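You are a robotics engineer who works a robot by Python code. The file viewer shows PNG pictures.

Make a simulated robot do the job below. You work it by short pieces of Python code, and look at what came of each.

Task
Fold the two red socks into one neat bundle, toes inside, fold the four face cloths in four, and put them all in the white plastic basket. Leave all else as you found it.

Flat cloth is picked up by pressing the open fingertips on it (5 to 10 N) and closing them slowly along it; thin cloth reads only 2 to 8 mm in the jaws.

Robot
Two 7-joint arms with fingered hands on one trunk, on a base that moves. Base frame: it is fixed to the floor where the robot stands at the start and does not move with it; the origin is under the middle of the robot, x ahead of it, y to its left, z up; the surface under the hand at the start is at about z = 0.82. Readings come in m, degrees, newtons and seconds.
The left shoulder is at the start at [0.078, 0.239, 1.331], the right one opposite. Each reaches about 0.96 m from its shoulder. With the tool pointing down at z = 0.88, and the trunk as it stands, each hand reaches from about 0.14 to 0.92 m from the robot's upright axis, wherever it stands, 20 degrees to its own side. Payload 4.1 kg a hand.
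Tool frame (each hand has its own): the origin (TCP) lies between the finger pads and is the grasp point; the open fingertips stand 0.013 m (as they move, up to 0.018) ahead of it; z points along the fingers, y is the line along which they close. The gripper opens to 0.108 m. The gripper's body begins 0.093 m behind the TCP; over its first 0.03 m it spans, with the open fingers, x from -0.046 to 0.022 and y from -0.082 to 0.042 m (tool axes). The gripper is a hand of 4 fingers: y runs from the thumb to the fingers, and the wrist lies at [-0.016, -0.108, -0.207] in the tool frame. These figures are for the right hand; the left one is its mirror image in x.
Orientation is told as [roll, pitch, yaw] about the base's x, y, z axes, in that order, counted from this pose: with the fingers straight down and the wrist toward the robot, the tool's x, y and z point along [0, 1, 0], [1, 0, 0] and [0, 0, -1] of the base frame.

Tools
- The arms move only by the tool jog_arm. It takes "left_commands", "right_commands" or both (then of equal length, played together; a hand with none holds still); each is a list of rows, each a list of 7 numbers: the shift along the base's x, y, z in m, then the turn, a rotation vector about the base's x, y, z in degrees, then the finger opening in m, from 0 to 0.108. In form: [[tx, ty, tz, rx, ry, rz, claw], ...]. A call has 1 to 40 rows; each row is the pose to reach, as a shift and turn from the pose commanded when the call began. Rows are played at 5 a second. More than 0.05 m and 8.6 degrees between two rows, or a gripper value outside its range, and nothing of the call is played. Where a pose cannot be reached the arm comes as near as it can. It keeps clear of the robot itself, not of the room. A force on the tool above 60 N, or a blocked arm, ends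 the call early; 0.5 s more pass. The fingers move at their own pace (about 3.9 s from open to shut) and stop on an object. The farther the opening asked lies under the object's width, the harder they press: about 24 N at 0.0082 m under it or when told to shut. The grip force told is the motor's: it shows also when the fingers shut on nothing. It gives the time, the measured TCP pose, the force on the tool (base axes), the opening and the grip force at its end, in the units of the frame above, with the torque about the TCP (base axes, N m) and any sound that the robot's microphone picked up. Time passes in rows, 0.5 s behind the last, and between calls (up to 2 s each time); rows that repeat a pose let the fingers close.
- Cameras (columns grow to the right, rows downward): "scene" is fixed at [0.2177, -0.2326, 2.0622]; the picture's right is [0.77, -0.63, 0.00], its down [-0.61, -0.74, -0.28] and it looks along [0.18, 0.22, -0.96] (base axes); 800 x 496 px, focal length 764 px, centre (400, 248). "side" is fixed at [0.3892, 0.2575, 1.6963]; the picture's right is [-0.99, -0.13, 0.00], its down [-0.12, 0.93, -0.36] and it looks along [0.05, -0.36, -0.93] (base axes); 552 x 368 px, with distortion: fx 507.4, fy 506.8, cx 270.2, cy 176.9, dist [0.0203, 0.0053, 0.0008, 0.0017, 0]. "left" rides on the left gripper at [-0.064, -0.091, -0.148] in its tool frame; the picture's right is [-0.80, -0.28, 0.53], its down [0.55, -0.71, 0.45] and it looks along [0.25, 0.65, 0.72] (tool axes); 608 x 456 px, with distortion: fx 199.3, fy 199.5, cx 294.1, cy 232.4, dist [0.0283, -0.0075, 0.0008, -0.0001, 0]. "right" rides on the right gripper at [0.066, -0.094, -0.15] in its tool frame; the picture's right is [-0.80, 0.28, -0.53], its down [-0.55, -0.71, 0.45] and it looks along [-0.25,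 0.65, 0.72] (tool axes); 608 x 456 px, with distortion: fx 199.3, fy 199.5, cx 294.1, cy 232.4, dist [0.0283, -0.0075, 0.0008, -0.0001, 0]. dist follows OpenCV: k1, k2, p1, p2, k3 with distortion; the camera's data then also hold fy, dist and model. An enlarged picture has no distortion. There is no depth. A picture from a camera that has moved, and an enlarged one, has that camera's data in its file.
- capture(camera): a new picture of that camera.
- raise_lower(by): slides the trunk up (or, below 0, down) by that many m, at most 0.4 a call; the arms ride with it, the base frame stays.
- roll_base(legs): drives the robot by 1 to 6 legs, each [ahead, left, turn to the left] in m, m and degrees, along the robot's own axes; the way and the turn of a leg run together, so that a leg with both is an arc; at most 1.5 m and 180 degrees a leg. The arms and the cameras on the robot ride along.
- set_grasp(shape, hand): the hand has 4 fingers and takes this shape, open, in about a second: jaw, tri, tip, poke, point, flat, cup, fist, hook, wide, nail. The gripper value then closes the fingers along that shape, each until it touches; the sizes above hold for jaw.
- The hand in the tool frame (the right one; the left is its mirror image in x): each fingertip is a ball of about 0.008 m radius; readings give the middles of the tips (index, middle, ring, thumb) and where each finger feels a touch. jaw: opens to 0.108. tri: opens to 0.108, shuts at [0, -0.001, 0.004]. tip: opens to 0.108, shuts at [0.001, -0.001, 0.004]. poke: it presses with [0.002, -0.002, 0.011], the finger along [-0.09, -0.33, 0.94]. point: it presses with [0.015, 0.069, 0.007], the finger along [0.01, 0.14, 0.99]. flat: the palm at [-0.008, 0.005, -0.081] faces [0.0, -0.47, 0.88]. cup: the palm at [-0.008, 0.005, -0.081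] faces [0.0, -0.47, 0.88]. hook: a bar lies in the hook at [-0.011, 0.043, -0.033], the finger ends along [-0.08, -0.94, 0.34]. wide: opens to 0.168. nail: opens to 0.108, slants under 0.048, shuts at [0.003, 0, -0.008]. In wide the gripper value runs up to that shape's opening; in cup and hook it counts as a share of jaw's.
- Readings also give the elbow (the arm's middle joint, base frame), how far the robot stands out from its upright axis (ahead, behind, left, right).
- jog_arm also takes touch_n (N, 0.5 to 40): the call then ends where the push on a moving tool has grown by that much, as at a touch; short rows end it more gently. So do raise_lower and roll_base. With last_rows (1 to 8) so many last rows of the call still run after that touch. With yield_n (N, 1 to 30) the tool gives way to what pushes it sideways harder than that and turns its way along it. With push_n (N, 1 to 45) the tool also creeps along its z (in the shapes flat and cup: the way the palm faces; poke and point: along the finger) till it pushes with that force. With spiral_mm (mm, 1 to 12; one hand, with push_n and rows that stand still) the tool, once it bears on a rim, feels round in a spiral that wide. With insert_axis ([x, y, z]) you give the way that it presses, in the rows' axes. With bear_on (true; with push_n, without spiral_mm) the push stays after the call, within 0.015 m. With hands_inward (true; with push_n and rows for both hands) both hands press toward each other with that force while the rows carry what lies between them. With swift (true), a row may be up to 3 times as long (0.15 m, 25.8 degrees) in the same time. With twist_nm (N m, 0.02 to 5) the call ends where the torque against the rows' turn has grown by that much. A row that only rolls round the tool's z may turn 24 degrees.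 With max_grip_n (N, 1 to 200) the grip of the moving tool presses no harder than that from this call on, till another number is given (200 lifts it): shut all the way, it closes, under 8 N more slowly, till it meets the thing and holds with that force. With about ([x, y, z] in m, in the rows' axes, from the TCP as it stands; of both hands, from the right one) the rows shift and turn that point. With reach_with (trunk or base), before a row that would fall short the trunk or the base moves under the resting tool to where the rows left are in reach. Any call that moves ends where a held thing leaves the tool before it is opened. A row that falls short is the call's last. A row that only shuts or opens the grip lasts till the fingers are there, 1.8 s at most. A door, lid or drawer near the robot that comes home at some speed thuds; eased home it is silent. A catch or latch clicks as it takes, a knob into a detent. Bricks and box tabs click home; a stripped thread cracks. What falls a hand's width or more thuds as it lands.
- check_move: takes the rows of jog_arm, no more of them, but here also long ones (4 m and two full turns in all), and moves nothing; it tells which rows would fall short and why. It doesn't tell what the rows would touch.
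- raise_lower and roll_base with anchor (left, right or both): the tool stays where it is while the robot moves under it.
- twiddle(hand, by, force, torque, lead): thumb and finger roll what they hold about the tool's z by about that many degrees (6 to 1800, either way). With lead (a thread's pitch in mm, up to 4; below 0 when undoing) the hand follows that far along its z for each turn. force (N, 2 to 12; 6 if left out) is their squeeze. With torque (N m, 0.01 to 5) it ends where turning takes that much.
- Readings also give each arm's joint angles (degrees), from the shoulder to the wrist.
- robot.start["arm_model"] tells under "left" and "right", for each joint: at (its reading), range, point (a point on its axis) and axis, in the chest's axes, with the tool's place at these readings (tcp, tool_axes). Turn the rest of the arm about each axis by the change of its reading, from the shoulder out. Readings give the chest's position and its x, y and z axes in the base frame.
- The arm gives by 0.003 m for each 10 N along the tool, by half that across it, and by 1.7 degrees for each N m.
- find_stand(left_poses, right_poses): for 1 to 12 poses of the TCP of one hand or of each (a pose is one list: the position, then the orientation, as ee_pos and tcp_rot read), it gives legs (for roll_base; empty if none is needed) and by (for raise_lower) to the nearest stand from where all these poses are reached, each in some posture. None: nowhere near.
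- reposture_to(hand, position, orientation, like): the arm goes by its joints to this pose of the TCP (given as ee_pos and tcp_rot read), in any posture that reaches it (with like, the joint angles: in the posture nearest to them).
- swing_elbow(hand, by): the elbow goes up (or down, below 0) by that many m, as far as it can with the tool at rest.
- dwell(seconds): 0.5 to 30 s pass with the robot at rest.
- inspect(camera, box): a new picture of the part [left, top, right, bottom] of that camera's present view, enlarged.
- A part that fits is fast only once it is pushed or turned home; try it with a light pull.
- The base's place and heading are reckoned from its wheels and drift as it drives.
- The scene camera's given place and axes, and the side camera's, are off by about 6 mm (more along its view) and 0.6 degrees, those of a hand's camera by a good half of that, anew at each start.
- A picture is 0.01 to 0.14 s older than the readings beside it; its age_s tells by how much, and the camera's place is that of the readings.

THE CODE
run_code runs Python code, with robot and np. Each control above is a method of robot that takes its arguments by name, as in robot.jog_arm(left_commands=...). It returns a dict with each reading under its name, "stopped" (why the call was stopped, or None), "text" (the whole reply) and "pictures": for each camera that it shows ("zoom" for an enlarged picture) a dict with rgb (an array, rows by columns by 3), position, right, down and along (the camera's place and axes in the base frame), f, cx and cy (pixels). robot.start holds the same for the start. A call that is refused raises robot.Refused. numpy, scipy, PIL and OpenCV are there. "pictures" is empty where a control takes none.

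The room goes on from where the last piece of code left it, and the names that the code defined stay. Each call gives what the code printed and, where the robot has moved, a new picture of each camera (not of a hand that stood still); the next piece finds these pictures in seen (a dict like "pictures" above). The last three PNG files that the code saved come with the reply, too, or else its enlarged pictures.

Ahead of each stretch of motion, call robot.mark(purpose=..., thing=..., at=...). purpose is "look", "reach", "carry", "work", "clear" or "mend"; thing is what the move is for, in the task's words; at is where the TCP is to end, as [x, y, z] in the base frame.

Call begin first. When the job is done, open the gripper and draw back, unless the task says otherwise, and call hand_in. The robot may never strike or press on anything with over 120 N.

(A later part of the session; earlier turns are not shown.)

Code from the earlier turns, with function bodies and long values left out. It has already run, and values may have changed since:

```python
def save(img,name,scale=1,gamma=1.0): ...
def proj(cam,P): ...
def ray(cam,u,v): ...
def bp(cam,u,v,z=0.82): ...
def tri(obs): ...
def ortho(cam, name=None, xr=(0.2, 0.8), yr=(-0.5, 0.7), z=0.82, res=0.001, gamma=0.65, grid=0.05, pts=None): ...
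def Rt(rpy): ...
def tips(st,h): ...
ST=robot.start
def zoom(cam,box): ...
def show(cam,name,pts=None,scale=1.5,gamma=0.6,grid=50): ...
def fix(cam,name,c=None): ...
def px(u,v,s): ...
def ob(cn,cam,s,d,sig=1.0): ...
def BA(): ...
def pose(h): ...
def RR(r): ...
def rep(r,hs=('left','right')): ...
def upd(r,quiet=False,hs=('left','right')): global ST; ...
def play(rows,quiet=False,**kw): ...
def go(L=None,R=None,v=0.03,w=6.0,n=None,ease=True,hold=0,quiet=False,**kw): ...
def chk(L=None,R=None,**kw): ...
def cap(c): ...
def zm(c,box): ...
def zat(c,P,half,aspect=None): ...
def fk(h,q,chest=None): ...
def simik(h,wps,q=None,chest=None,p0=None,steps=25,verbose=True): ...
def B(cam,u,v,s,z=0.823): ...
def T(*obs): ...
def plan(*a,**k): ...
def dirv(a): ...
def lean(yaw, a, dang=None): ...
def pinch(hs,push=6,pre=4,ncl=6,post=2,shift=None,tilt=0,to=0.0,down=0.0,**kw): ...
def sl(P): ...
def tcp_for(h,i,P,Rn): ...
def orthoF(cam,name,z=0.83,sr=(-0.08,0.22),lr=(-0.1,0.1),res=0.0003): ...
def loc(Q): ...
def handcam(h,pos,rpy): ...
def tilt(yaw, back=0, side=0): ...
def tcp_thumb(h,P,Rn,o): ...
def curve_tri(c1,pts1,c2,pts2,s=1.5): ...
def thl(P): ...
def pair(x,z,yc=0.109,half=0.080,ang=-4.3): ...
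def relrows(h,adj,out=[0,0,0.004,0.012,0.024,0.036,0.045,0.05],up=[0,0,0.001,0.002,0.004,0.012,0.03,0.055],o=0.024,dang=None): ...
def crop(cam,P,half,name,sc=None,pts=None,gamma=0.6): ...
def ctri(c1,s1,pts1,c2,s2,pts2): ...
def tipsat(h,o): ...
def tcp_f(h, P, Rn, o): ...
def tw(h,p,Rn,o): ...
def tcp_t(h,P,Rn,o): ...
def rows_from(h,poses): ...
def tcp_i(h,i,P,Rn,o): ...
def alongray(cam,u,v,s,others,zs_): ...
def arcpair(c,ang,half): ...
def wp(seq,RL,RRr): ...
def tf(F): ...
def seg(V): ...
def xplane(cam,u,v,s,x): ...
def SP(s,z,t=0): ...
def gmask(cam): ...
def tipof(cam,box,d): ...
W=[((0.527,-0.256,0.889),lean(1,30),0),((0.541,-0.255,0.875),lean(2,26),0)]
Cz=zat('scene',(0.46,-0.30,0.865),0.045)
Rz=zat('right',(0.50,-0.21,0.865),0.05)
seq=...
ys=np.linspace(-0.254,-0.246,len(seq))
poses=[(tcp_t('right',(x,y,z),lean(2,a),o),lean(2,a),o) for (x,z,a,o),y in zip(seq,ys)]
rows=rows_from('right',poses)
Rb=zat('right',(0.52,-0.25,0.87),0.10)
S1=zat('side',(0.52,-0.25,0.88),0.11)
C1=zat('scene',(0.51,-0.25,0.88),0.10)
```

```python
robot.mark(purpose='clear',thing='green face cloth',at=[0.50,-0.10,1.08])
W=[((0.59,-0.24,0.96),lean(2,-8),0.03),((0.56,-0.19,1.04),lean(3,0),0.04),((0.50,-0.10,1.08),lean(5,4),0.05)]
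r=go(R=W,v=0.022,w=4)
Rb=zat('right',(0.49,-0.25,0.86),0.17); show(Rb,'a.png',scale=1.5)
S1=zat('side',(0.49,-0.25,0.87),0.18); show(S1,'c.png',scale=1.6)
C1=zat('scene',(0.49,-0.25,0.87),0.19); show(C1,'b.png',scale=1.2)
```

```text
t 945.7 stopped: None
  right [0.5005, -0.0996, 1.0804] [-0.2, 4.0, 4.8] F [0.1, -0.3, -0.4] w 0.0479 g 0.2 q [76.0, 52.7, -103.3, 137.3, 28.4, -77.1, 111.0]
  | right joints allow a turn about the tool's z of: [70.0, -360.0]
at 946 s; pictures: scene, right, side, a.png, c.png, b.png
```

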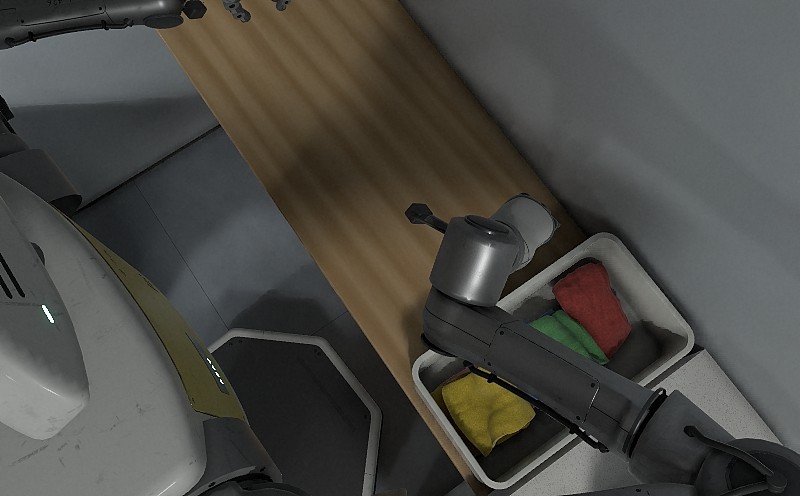

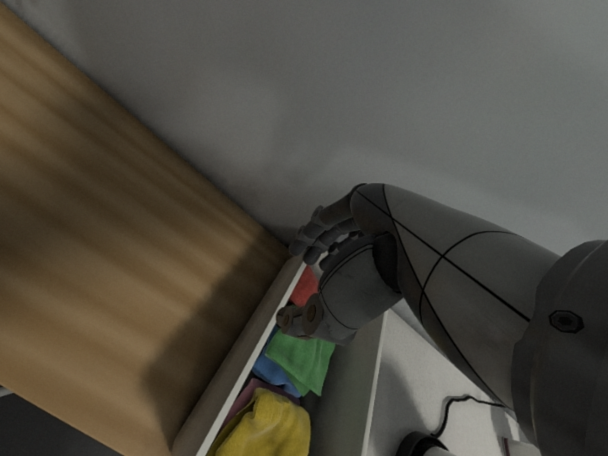

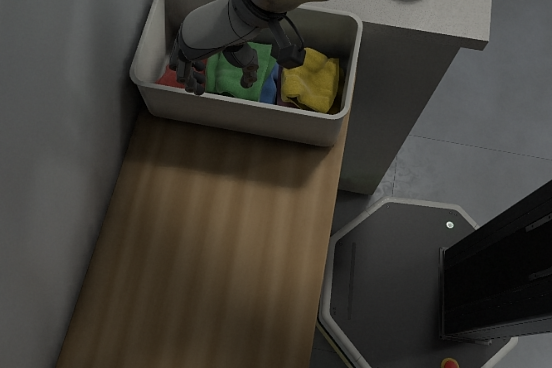

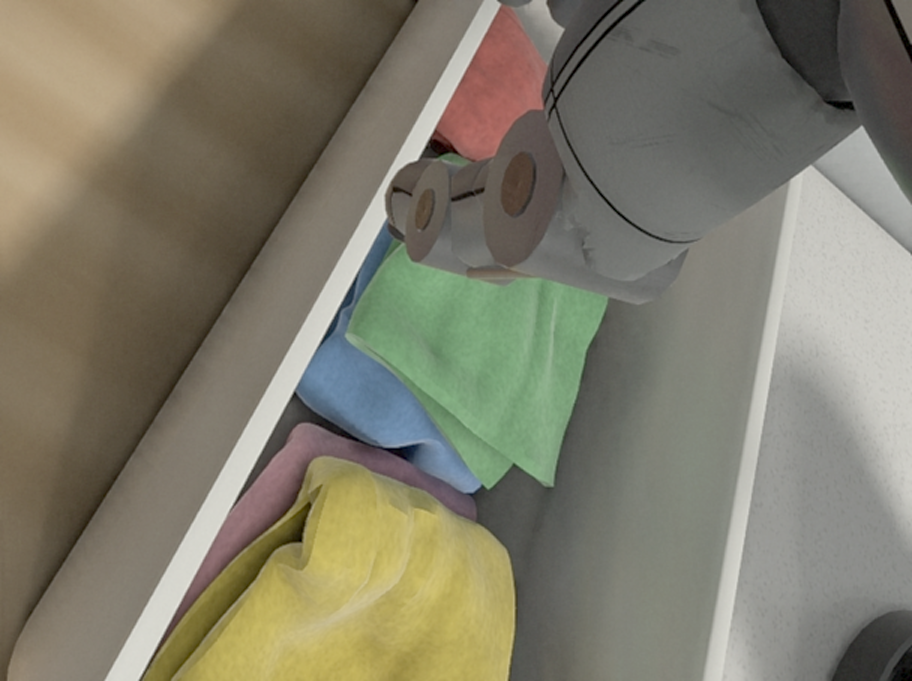

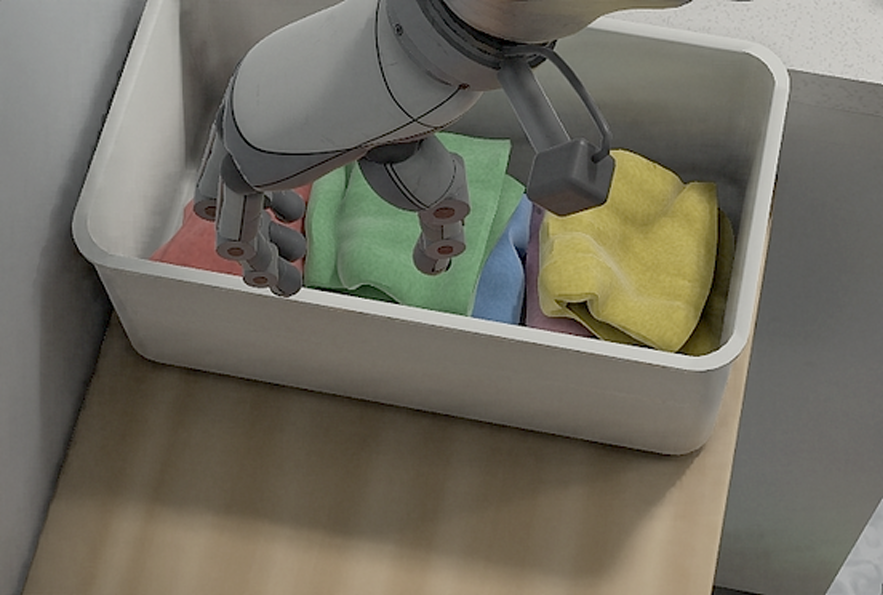

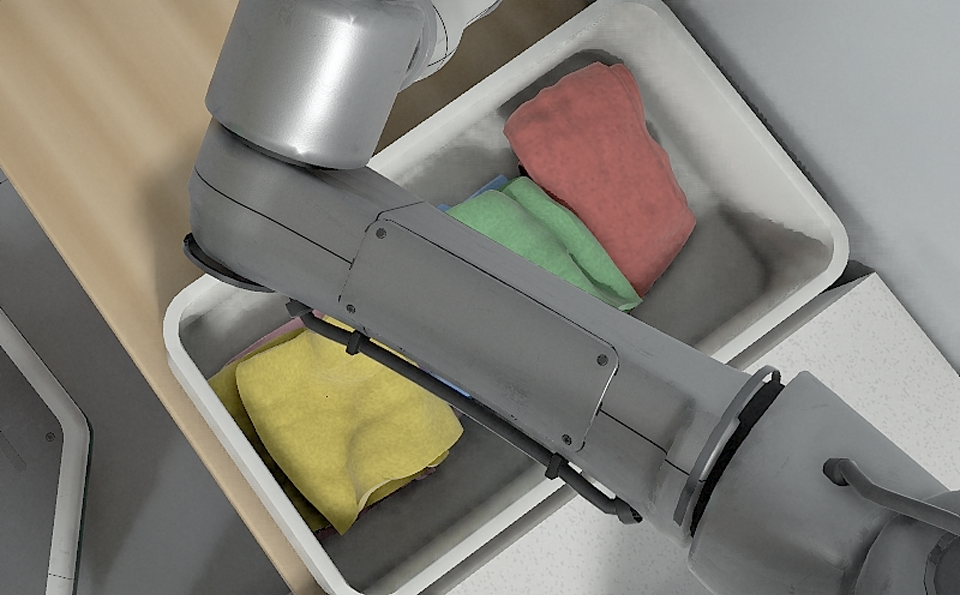

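```python
W=[((0.44,-0.24,1.10),lean(4,2),0.06),((0.385,-0.33,1.12),lean(8,-4),0.07)]
chk(R=W)
simik('right',[(w[0],w[1]) for w in W])
W2=W+[((0.27,-0.36,1.12),lean(0,0),0.08)]
chk(R=W2)
simik('right',[(w[0],w[1]) for w in W2])
```

```text
11 rows
right hand would fall short: row 6, 7, 8, 9, 10, 11 (row 6: joint 3, 4 at its end (1 is at the shoulder); short by 0.029 m and 1.0 degrees; another posture of the arm reaches the last pose; with reach_with the robot looks for a place from which the rows are in reach)
right fingertips at the last pose, as now bent (base frame): [[0.415, -0.317, 1.118], [0.418, -0.335, 1.117], [0.421, -0.352, 1.122], [0.353, -0.338, 1.114]]
right [ 0.44 -0.24  1.1 ] err 0.047 q [  71.   80. -112.  144.   12.  -66.  106.] elbow [ 0.277 -0.568  1.45 ] wrist [ 0.364 -0.278  1.298]
right [ 0.385 -0.33   1.12 ] err 0.056 q [  81.  104. -138.  144.  -14.  -45.  105.] elbow [ 0.129 -0.605  1.513] wrist [ 0.281 -0.389  1.304]
15 rows
right hand would fall short: row 6, 7, 8, 9, 10, 11, 12, 13, 14, 15 (row 6: joint 4, 6 at its end (1 is at the shoulder); short by 0.005 m and 0.0 degrees; the last pose is in reach with the trunk moved by -0.25 m; with reach_with the robot looks for a place from which the rows are in reach)
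right fingertips at the last pose, as now bent (base frame): [[0.302, -0.351, 1.116], [0.302, -0.369, 1.115], [0.303, -0.387, 1.119], [0.237, -0.364, 1.117]]
right [ 0.44 -0.24  1.1 ] err 0.047 q [  71.   80. -112.  144.   12.  -66.  106.] elbow [ 0.277 -0.568  1.45 ] wrist [ 0.364 -0.278  1.298]
right [ 0.385 -0.33   1.12 ] err 0.056 q [  81.  104. -138.  144.  -14.  -45.  105.] elbow [ 0.129 -0.605  1.513] wrist [ 0.281 -0.389  1.304]
right [ 0.27 -0.36  1.12] err 0.140 q [  71.  127. -146.  144.  -25.  -41.   99.] elbow [-0.025 -0.579  1.545] wrist [ 0.158 -0.452  1.295]
at 946 s; pictures: scene, side
```

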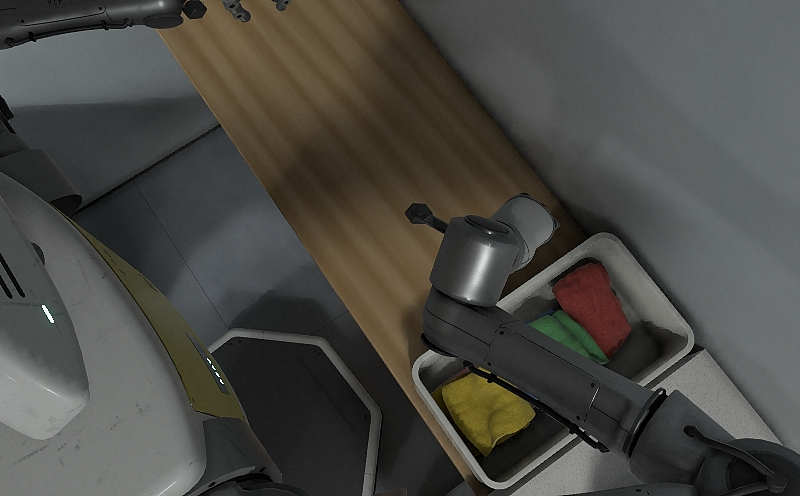

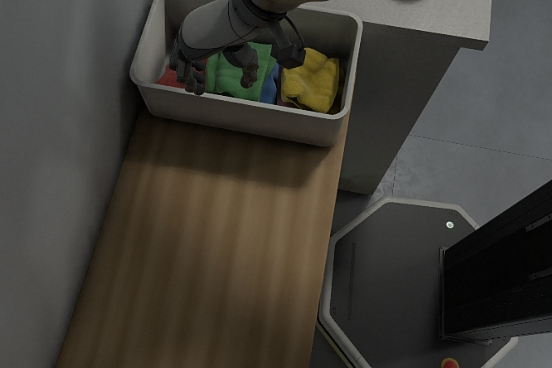

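```python
for W in ([((0.44,0.0,1.03),tilt(10,0,-10),0.07),((0.38,0.08,0.97),tilt(12,-5,-25),0.085)],
          [((0.45,0.02,1.04),tilt(6,0,-15),0.07),((0.40,0.11,0.98),tilt(5,-5,-40),0.085)]):
    chk(R=W)
    simik('right',[(w[0],w[1]) for w in W])
```

```text
10 rows
every row is in reach
right fingertips at the last pose, as now bent (base frame): [[0.409, 0.096, 0.973], [0.413, 0.081, 0.964], [0.418, 0.063, 0.961], [0.348, 0.071, 0.963]]
right [0.44 0.   1.03] err 0.000 q [  66.   39. -106.  134.   10.  -79.  120.] elbow [ 0.42  -0.391  1.306] wrist [ 0.342 -0.07   1.231]
right [0.38 0.08 0.97] err 0.000 q [  51.   30. -109.  123.  -14.  -72.  128.] elbow [ 0.377 -0.362  1.202] wrist [ 0.28  -0.046  1.141]
11 rows
every row is in reach
right fingertips at the last pose, as now bent (base frame): [[0.43, 0.122, 0.985], [0.433, 0.109, 0.973], [0.436, 0.092, 0.965], [0.367, 0.106, 0.972]]
right [0.45 0.02 1.04] err 0.000 q [  65.   38. -103.  133.   10.  -78.  124.] elbow [ 0.42  -0.386  1.3  ] wrist [ 0.35  -0.06   1.236]
right [0.4  0.11 0.98] err 0.000 q [  45.   30. -103.  117.  -24.  -62.  139.] elbow [ 0.347 -0.372  1.171] wrist [ 0.292 -0.045  1.118]
at 946 s; pictures: scene, side
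```

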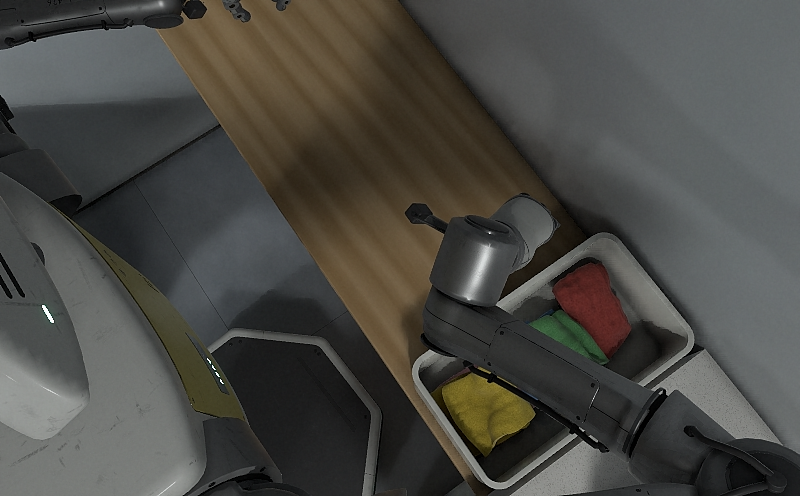

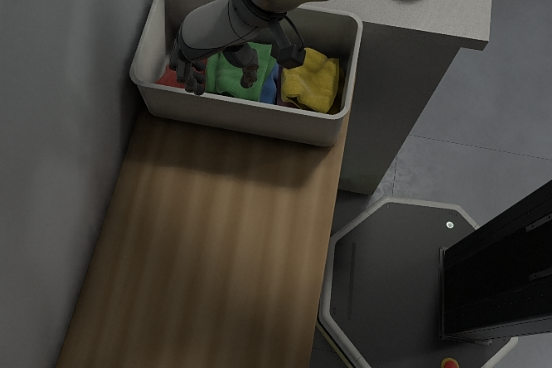

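```python
robot.mark(purpose='clear',thing='white plastic basket',at=[0.40,0.14,1.0])
W=[((0.45,0.02,1.05),tilt(6,0,-15),0.07),((0.40,0.14,1.0),tilt(4,-5,-44),0.085)]
chk(R=W); simik('right',[(w[0],w[1]) for w in W])
r=go(R=W,v=0.025,w=5)
print(ST['right_elbow'])
S1=zat('side',(0.50,-0.25,0.87),0.12); show(S1,'c.png',scale=1.6)
C1=zat('scene',(0.52,-0.255,0.87),0.11); show(C1,'b.png',scale=1.2)
C2=zat('scene',(0.49,-0.25,0.87),0.19); show(C2,'a.png',scale=1.2)
```

```text
11 rows
every row is in reach
right fingertips at the last pose, as now bent (base frame): [[0.431, 0.151, 1.006], [0.433, 0.139, 0.993], [0.436, 0.123, 0.984], [0.367, 0.137, 0.992]]
right [0.45 0.02 1.05] err 0.000 q [  66.   39. -102.  134.   12.  -79.  124.] elbow [ 0.422 -0.386  1.307] wrist [ 0.35  -0.06   1.246]
right [0.4  0.14 1.  ] err 0.000 q [  45.   27. -101.  116.  -24.  -62.  141.] elbow [ 0.35  -0.352  1.165] wrist [ 0.291 -0.023  1.128]
t 949.4 stopped: None
  right [0.4001, 0.1391, 0.9997] [43.9, -4.9, 4.4] F [-2.8, 1.2, 0.9] w 0.0851 g 0.0 q [45.0, 27.4, -101.3, 116.5, -24.2, -62.1, 141.2]
  | right joints allow a turn about the tool's z of: [90.0, -70.0]
[0.351, -0.354, 1.166]
at 949 s; pictures: scene, right, side, c.png, b.png, a.png
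```

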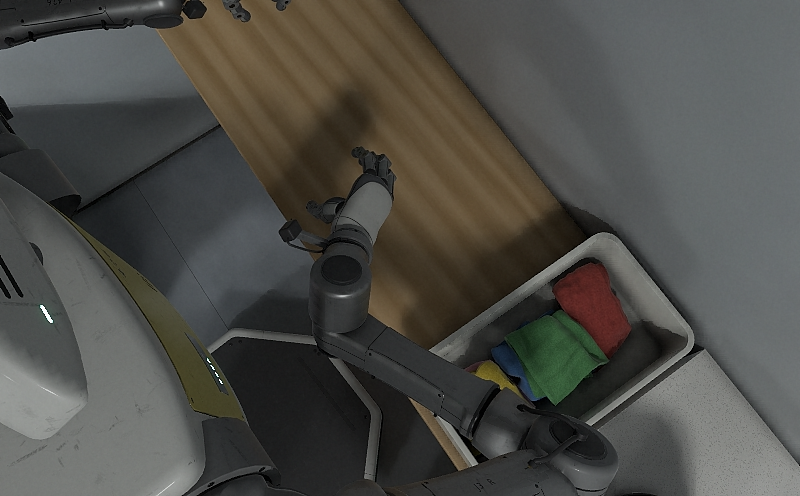

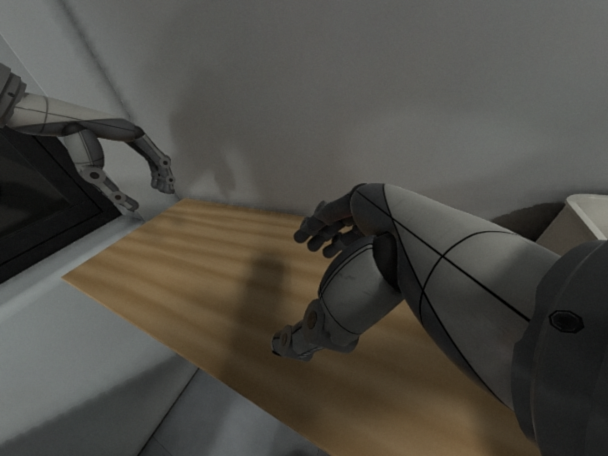

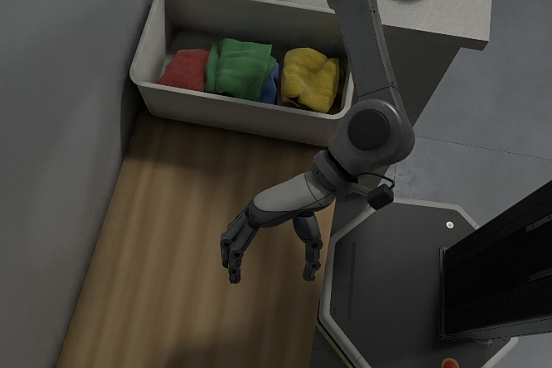

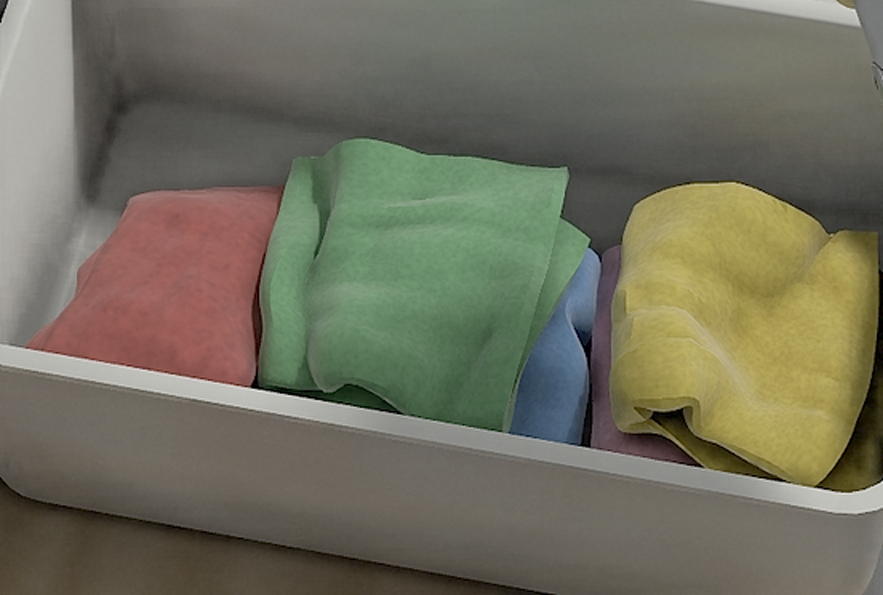

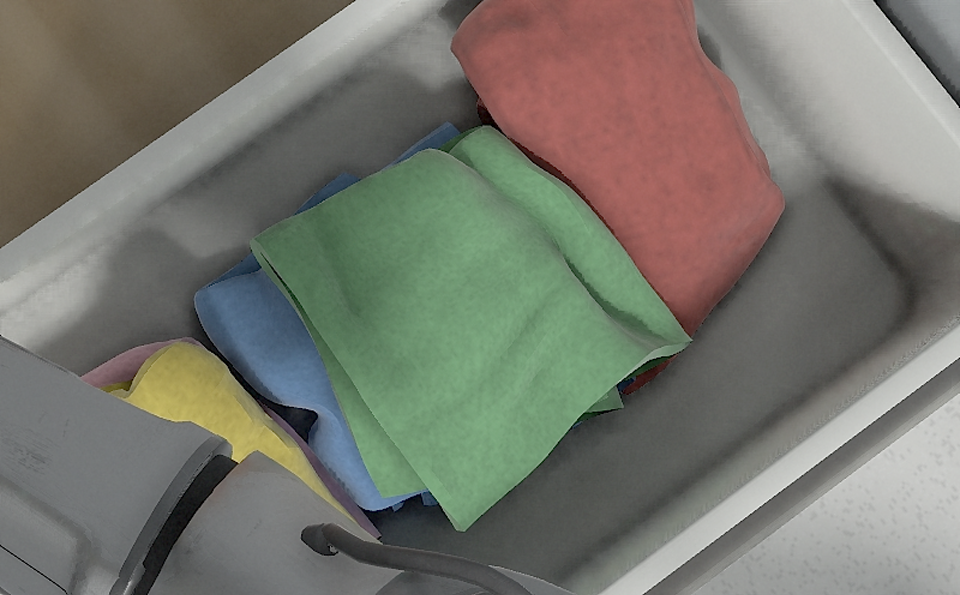

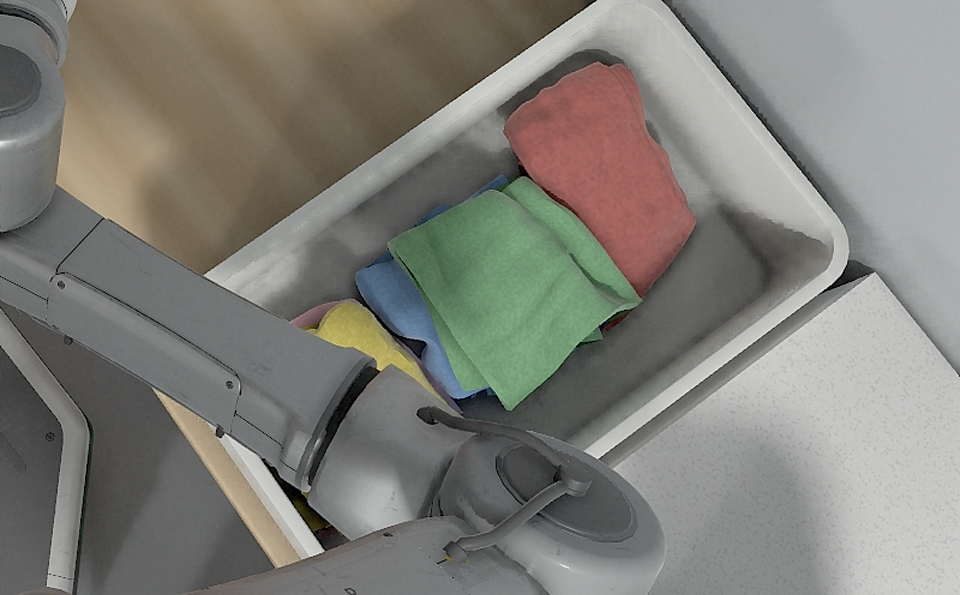

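```python
print('tip',[np.round(B(C1,622,407,1.2,z),3) for z in (0.835,0.85)])
for nm,obs in [('up right',[(S1,569,168,1.6),(C1,462,531,1.2)]),('2nd right',[(S1,591,238,1.6),(C1,383,497,1.2)]),('fold right',[(S1,294,157,1.6),(C1,692,341,1.2)]),('fold left',[(S1,261,385,1.6),(C1,487,126,1.2)]),('hump left',[(S1,325,390,1.6),(C1,432,149,1.2)])]:
    q,e=T(*obs); print(nm,np.round(q,3),e)
Cz=zat('scene',(0.525,-0.32,0.86),0.045); show(Cz,'a.png',scale=1.2,gamma=0.45)
Cz2=zat('scene',(0.50,-0.20,0.86),0.05); show(Cz2,'b.png',scale=1.2,gamma=0.45)
Sz=zat('side',(0.52,-0.22,0.87),0.06); show(Sz,'c.png',scale=1.6,gamma=0.45)
```

```text
tip [array([ 0.543, -0.32 ,  0.835]), array([ 0.539, -0.319,  0.85 ])]
up right [ 0.456 -0.314  0.877] 0.0
2nd right [ 0.444 -0.287  0.869] 0.0
fold right [ 0.573 -0.317  0.859] 0.4
fold left [ 0.569 -0.209  0.856] 0.0
hump left [ 0.542 -0.202  0.87 ] 2.6
at 949 s; pictures: a.png, b.png, c.png
```

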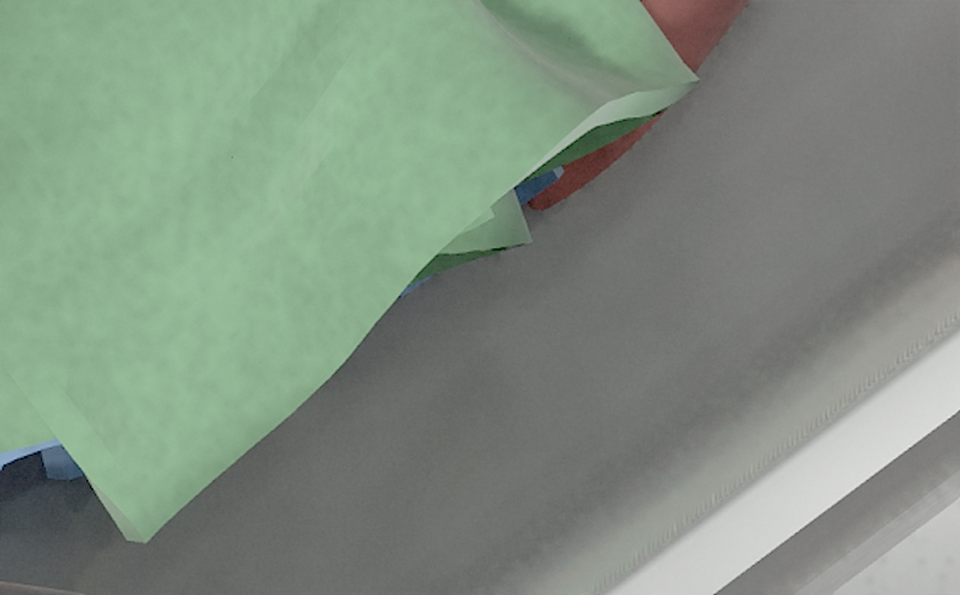

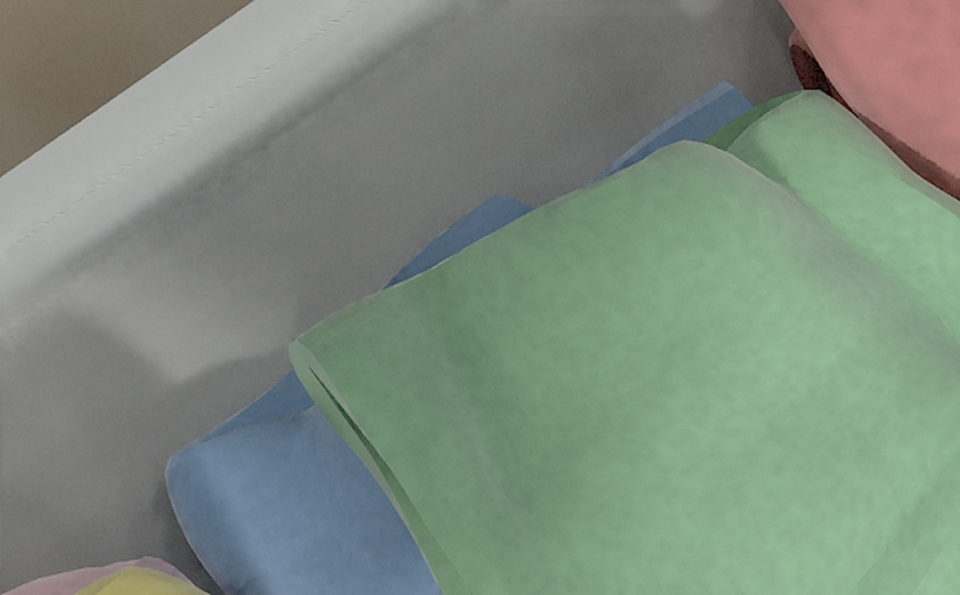

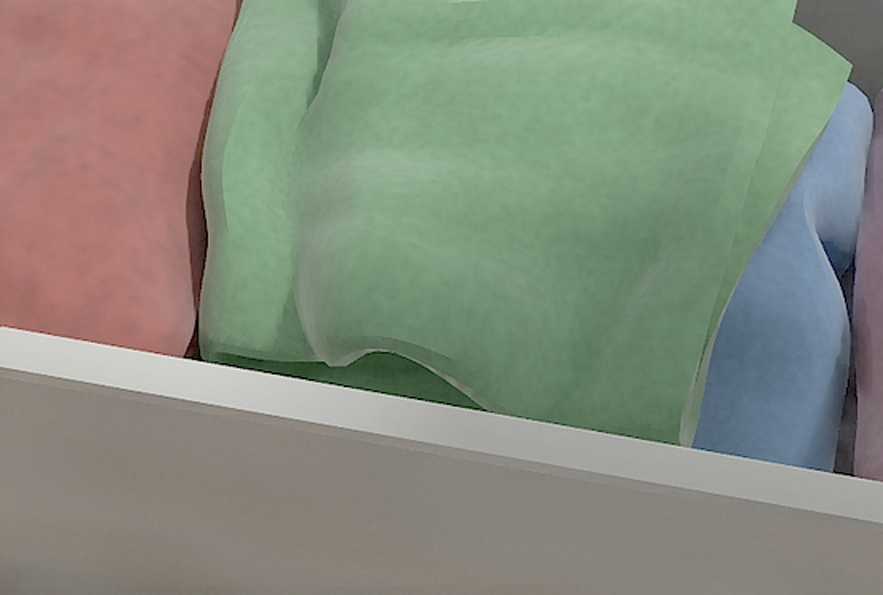

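```python
W=[((0.45,0.0,1.05),tilt(6,0,-14),0.07),((0.52,-0.17,1.04),tilt(4,3,-3),0.05),((0.555,-0.255,0.99),lean(1,8),0.04),((0.56,-0.258,0.935),lean(0,10),0.036)]
chk(R=W); simik('right',[(w[0],w[1]) for w in W])
robot.mark(purpose='mend',thing='green face cloth',at=[0.568,-0.256,0.857])
r=go(R=W,v=0.028,w=5)
Rb=zat('right',(0.54,-0.255,0.865),0.085); show(Rb,'a.png',scale=1.5,gamma=0.5)
S2=zat('side',(0.55,-0.255,0.87),0.08); show(S2,'c.png',scale=1.6,gamma=0.5)
print(Rb['position'])
```

```text
19 rows
every row is in reach
right fingertips at the last pose, as now bent (base frame): [[0.607, -0.248, 0.923], [0.608, -0.266, 0.921], [0.61, -0.284, 0.926], [0.51, -0.264, 0.94]]
right [0.45 0.   1.05] err 0.000 q [  66.   41. -104.  135.   11.  -78.  123.] elbow [ 0.417 -0.402  1.316] wrist [ 0.349 -0.077  1.247]
right [ 0.52 -0.17  1.04] err 0.000 q [  70.   62. -107.  131.   18.  -62.  109.] elbow [ 0.36  -0.504  1.397] wrist [ 0.425 -0.204  1.251]
right [ 0.555 -0.255  0.99 ] err 0.000 q [  69.   66. -110.  119.   24.  -50.  102.] elbow [ 0.343 -0.521  1.4  ] wrist [ 0.477 -0.273  1.21 ]
right [ 0.56  -0.258  0.935] err 0.000 q [  65.   61. -110.  111.   23.  -47.  102.] elbow [ 0.352 -0.507  1.365] wrist [ 0.489 -0.274  1.158]
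t 953.9 stopped: None
  right [0.5597, -0.2576, 0.9354] [0.3, 9.8, 0.0] F [-0.7, -1.6, 1.3] w 0.036 g 0.0 q [63.5, 61.7, -108.7, 112.7, 22.6, -48.0, 101.9]
  | right joints allow a turn about the tool's z of: [110.0, -360.0]
[ 0.4985 -0.19    1.0942]
at 954 s; pictures: scene, right, side, a.png, c.png
```

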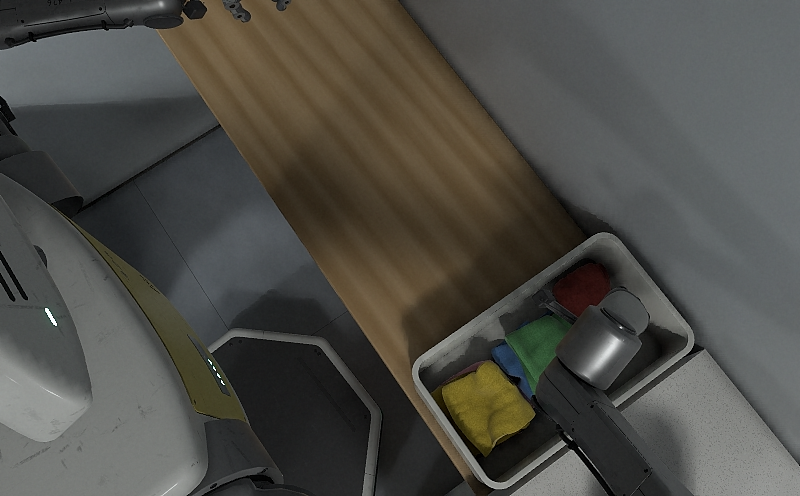

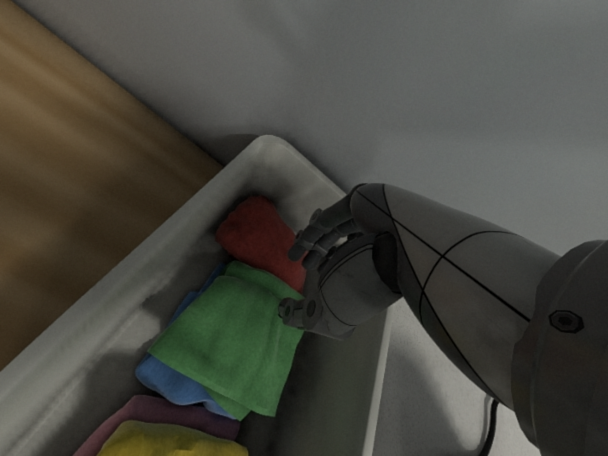

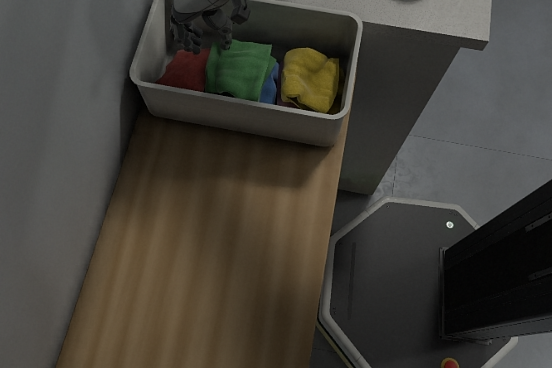

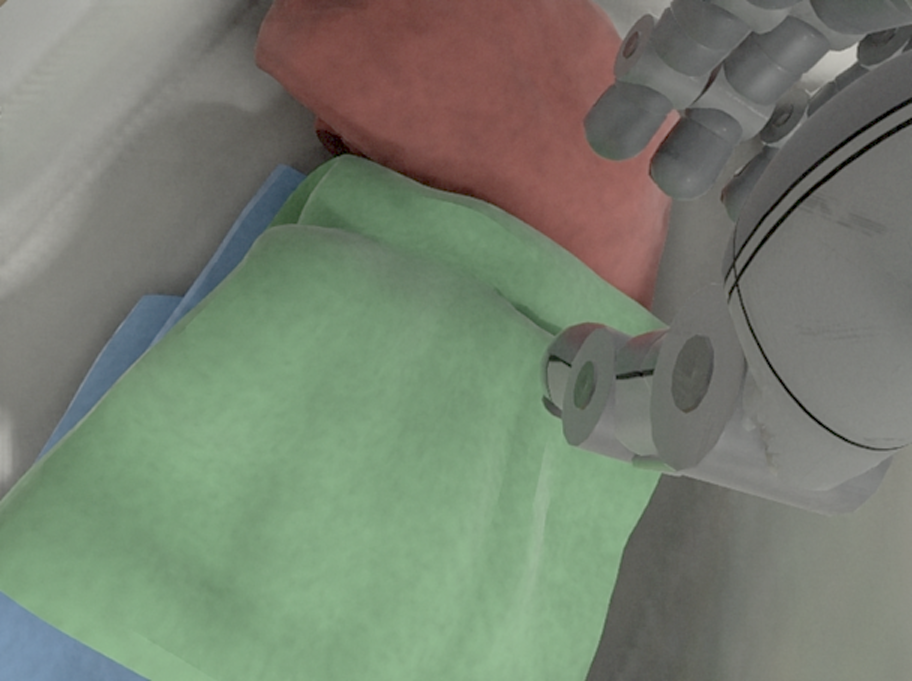

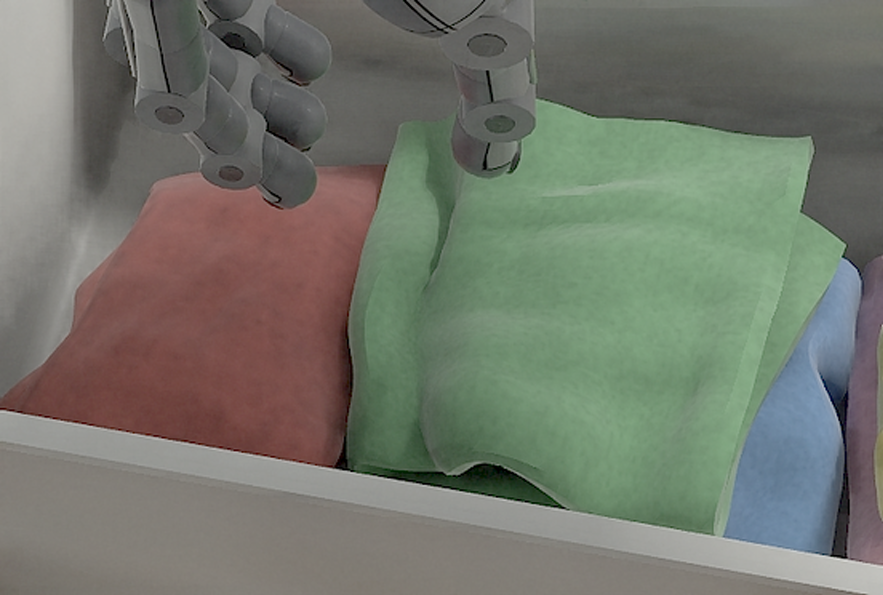

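```python
print('fold')
ctri(C1,1.2,[(490,127),(525,152),(565,182),(600,222),(635,268),(665,308)],S2,1.6,[(348,465),(350,400),(349,330),(354,285),(368,235),(385,175),(400,123)])
ctri(Rb,1.5,[(350,156),(420,183),(490,205),(550,243),(610,285),(660,322)],S2,1.6,[(348,465),(350,400),(349,330),(354,285),(368,235),(385,175),(400,123)])
print('hump')
ctri(C1,1.2,[(440,151),(490,185),(530,220),(560,255),(585,290),(620,320)],S2,1.6,[(445,472),(425,430),(422,380),(423,320),(432,280),(447,230),(462,185)])
print('sock edge', T((Rb,257,66,1.5),(C1,451,49,1.2)))
```

```text
fold
(490, 127) [ 0.57  -0.21   0.854] 0.0
(525, 152) [ 0.571 -0.225  0.863] 0.1
(565, 182) [ 0.574 -0.243  0.867] 0.0
(600, 222) [ 0.578 -0.263  0.854] 0.0
(635, 268) [ 0.582 -0.285  0.837] 0.0
(665, 308) [ 0.583 -0.304  0.829] 0.0
(350, 156) [ 0.57  -0.21   0.857] 0.0
(420, 183) [ 0.573 -0.229  0.859] 0.1
(490, 205) [ 0.575 -0.247  0.867] 0.0
(550, 243) [ 0.577 -0.269  0.858] 0.0
(610, 285) [ 0.576 -0.291  0.858] 0.1
(660, 322) [ 0.575 -0.312  0.853] 0.0
hump
(440, 151) [ 0.544 -0.205  0.875] 0.1
(490, 185) [ 0.551 -0.226  0.869] 0.0
(530, 220) [ 0.554 -0.246  0.867] 0.1
(560, 255) [ 0.556 -0.262  0.862] 0.0
(585, 290) [ 0.558 -0.278  0.848] 0.0
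(620, 320) [ 0.554 -0.294  0.865] 4.0
sock edge (array([ 0.5816, -0.1775,  0.8458]), np.float64(0.1))
at 954 s; pictures: none, as the robot has not moved
```

```python
robot.mark(purpose='mend',thing='green face cloth',at=[0.565,-0.254,0.863])
o=0.036
W=[]
for P,a in [((0.590,-0.254,0.885),16),((0.589,-0.254,0.866),19),((0.590,-0.254,0.853),21)]:
    Rn=tilt(0,a,4); W.append((tcp_f('right',P,Rn,o),Rn,o))
r=go(R=W,v=0.008,w=3,hold=2)
print(tips(ST,'right'))
Rb=zat('right',(0.56,-0.25,0.865),0.07); show(Rb,'a.png',scale=1.5,gamma=0.5)
S2=zat('side',(0.57,-0.255,0.87),0.07); show(S2,'c.png',scale=1.6,gamma=0.5)
```

```text
t 957.5 stopped: None
  right [0.5669, -0.2531, 0.8656] [-4.1, 21.0, 0.2] F [-1.1, -1.5, 1.7] w 0.0381 g 0.0 q [65.3, 50.3, -113.1, 98.3, 41.3, -44.0, 90.1]
  | left_mean force: [0.04, -1.48, 1.14]
  | right_mean force: [-1.37, -1.1, 2.41]
  | right joints allow a turn about the tool's z of: [130.0, -40.0]
[[ 0.5889 -0.2444  0.8526]
 [ 0.5903 -0.2635  0.8536]
 [ 0.593  -0.2795  0.8575]
 [ 0.5418 -0.255   0.8714]]
at 958 s; pictures: scene, right, side, a.png, c.png
```

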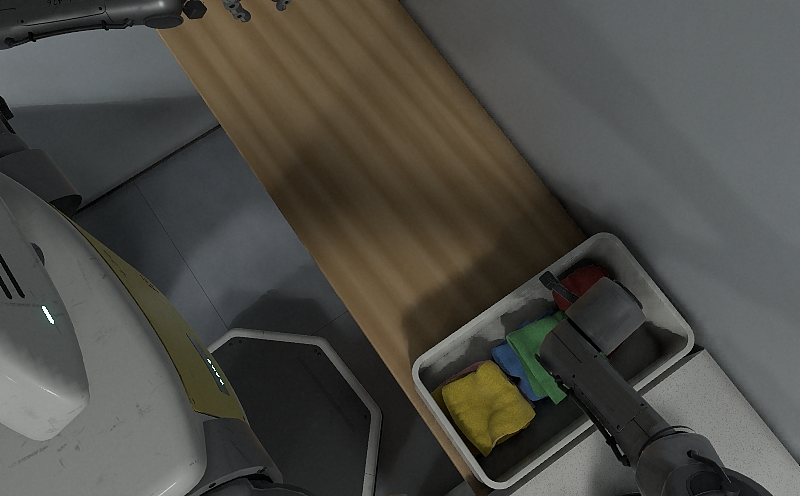

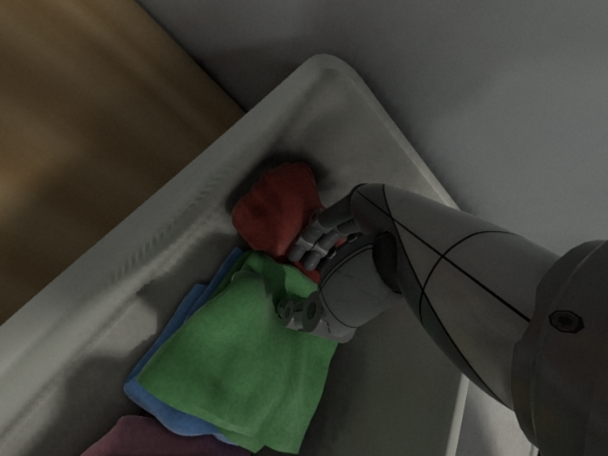

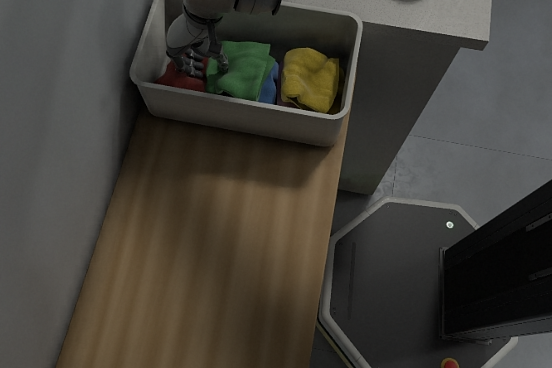

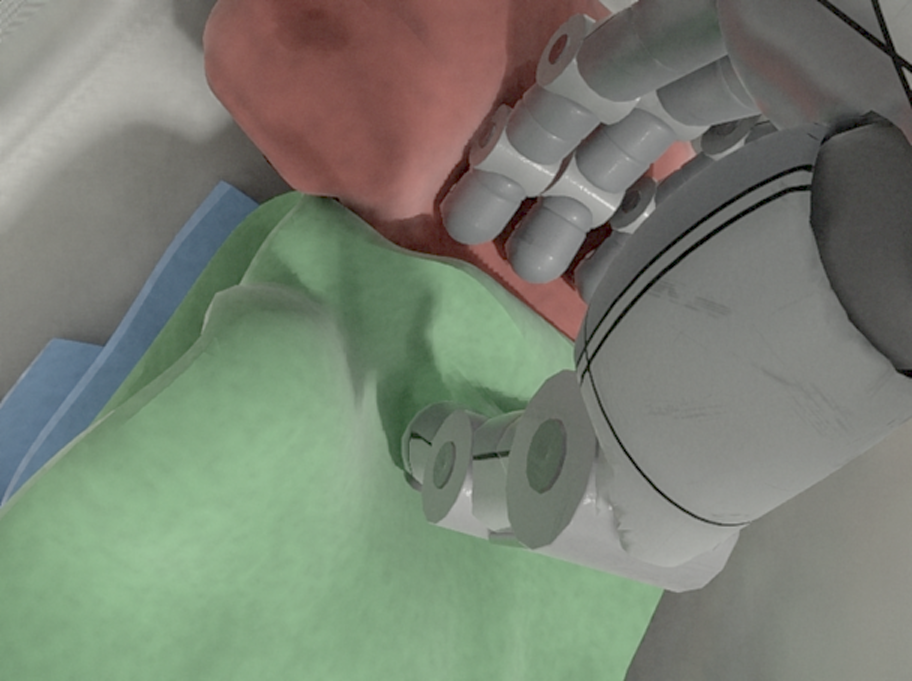

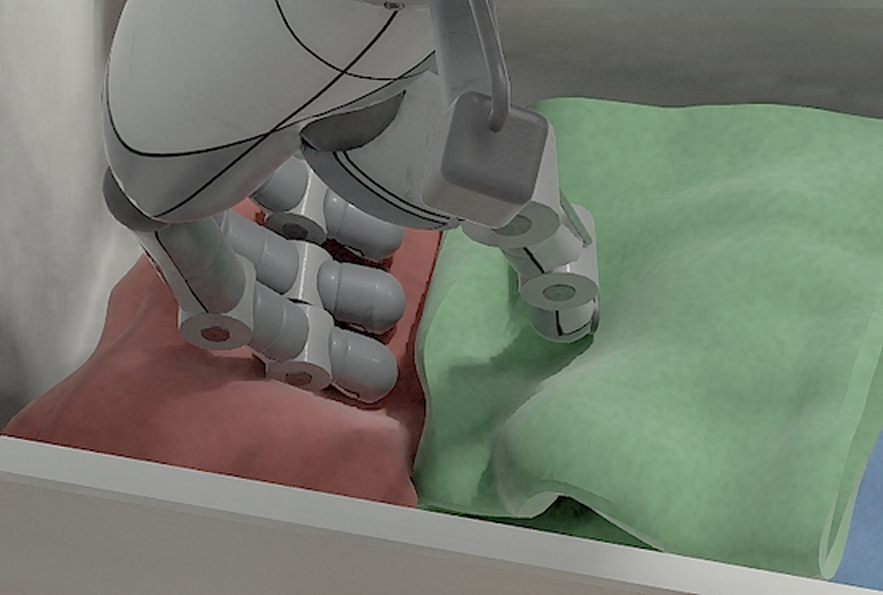

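```python
seq=[(0.5885,0.8525,21,0.032),(0.587,0.8525,22,0.027),(0.586,0.8525,23,0.022),(0.585,0.853,24,0.017),(0.5845,0.854,24,0.012),(0.584,0.855,24,0.007),(0.584,0.856,24,0.0),(0.584,0.857,24,0.0),(0.584,0.858,24,0.0),(0.584,0.858,24,0.0)]
poses=[(tcp_f('right',(x,-0.254,z),tilt(0,a,4),max(o,0.008)),tilt(0,a,4),o) for x,z,a,o in seq]
r=play({'right':rows_from('right',poses)},max_grip_n=14)
print(tips(ST,'right'))
Rb=zat('right',(0.56,-0.25,0.865),0.07); show(Rb,'a.png',scale=1.5,gamma=0.5)
S2=zat('side',(0.57,-0.255,0.87),0.07); show(S2,'c.png',scale=1.6,gamma=0.5)
```

```text
t 960.1 stopped: None
  right [0.575, -0.253, 0.8649] [-4.0, 24.0, -0.2] F [-1.7, -0.3, 0.7] w 0.0 g 13.7 q [68.6, 48.4, -115.9, 95.7, 49.4, -41.6, 86.4]
  | right joints allow a turn about the tool's z of: [120.0, -30.0]
[[ 0.5759 -0.2459  0.859 ]
 [ 0.5781 -0.2634  0.8591]
 [ 0.5758 -0.2801  0.8657]
 [ 0.5613 -0.2528  0.8661]]
at 960 s; pictures: scene, right, side, a.png, c.png
```

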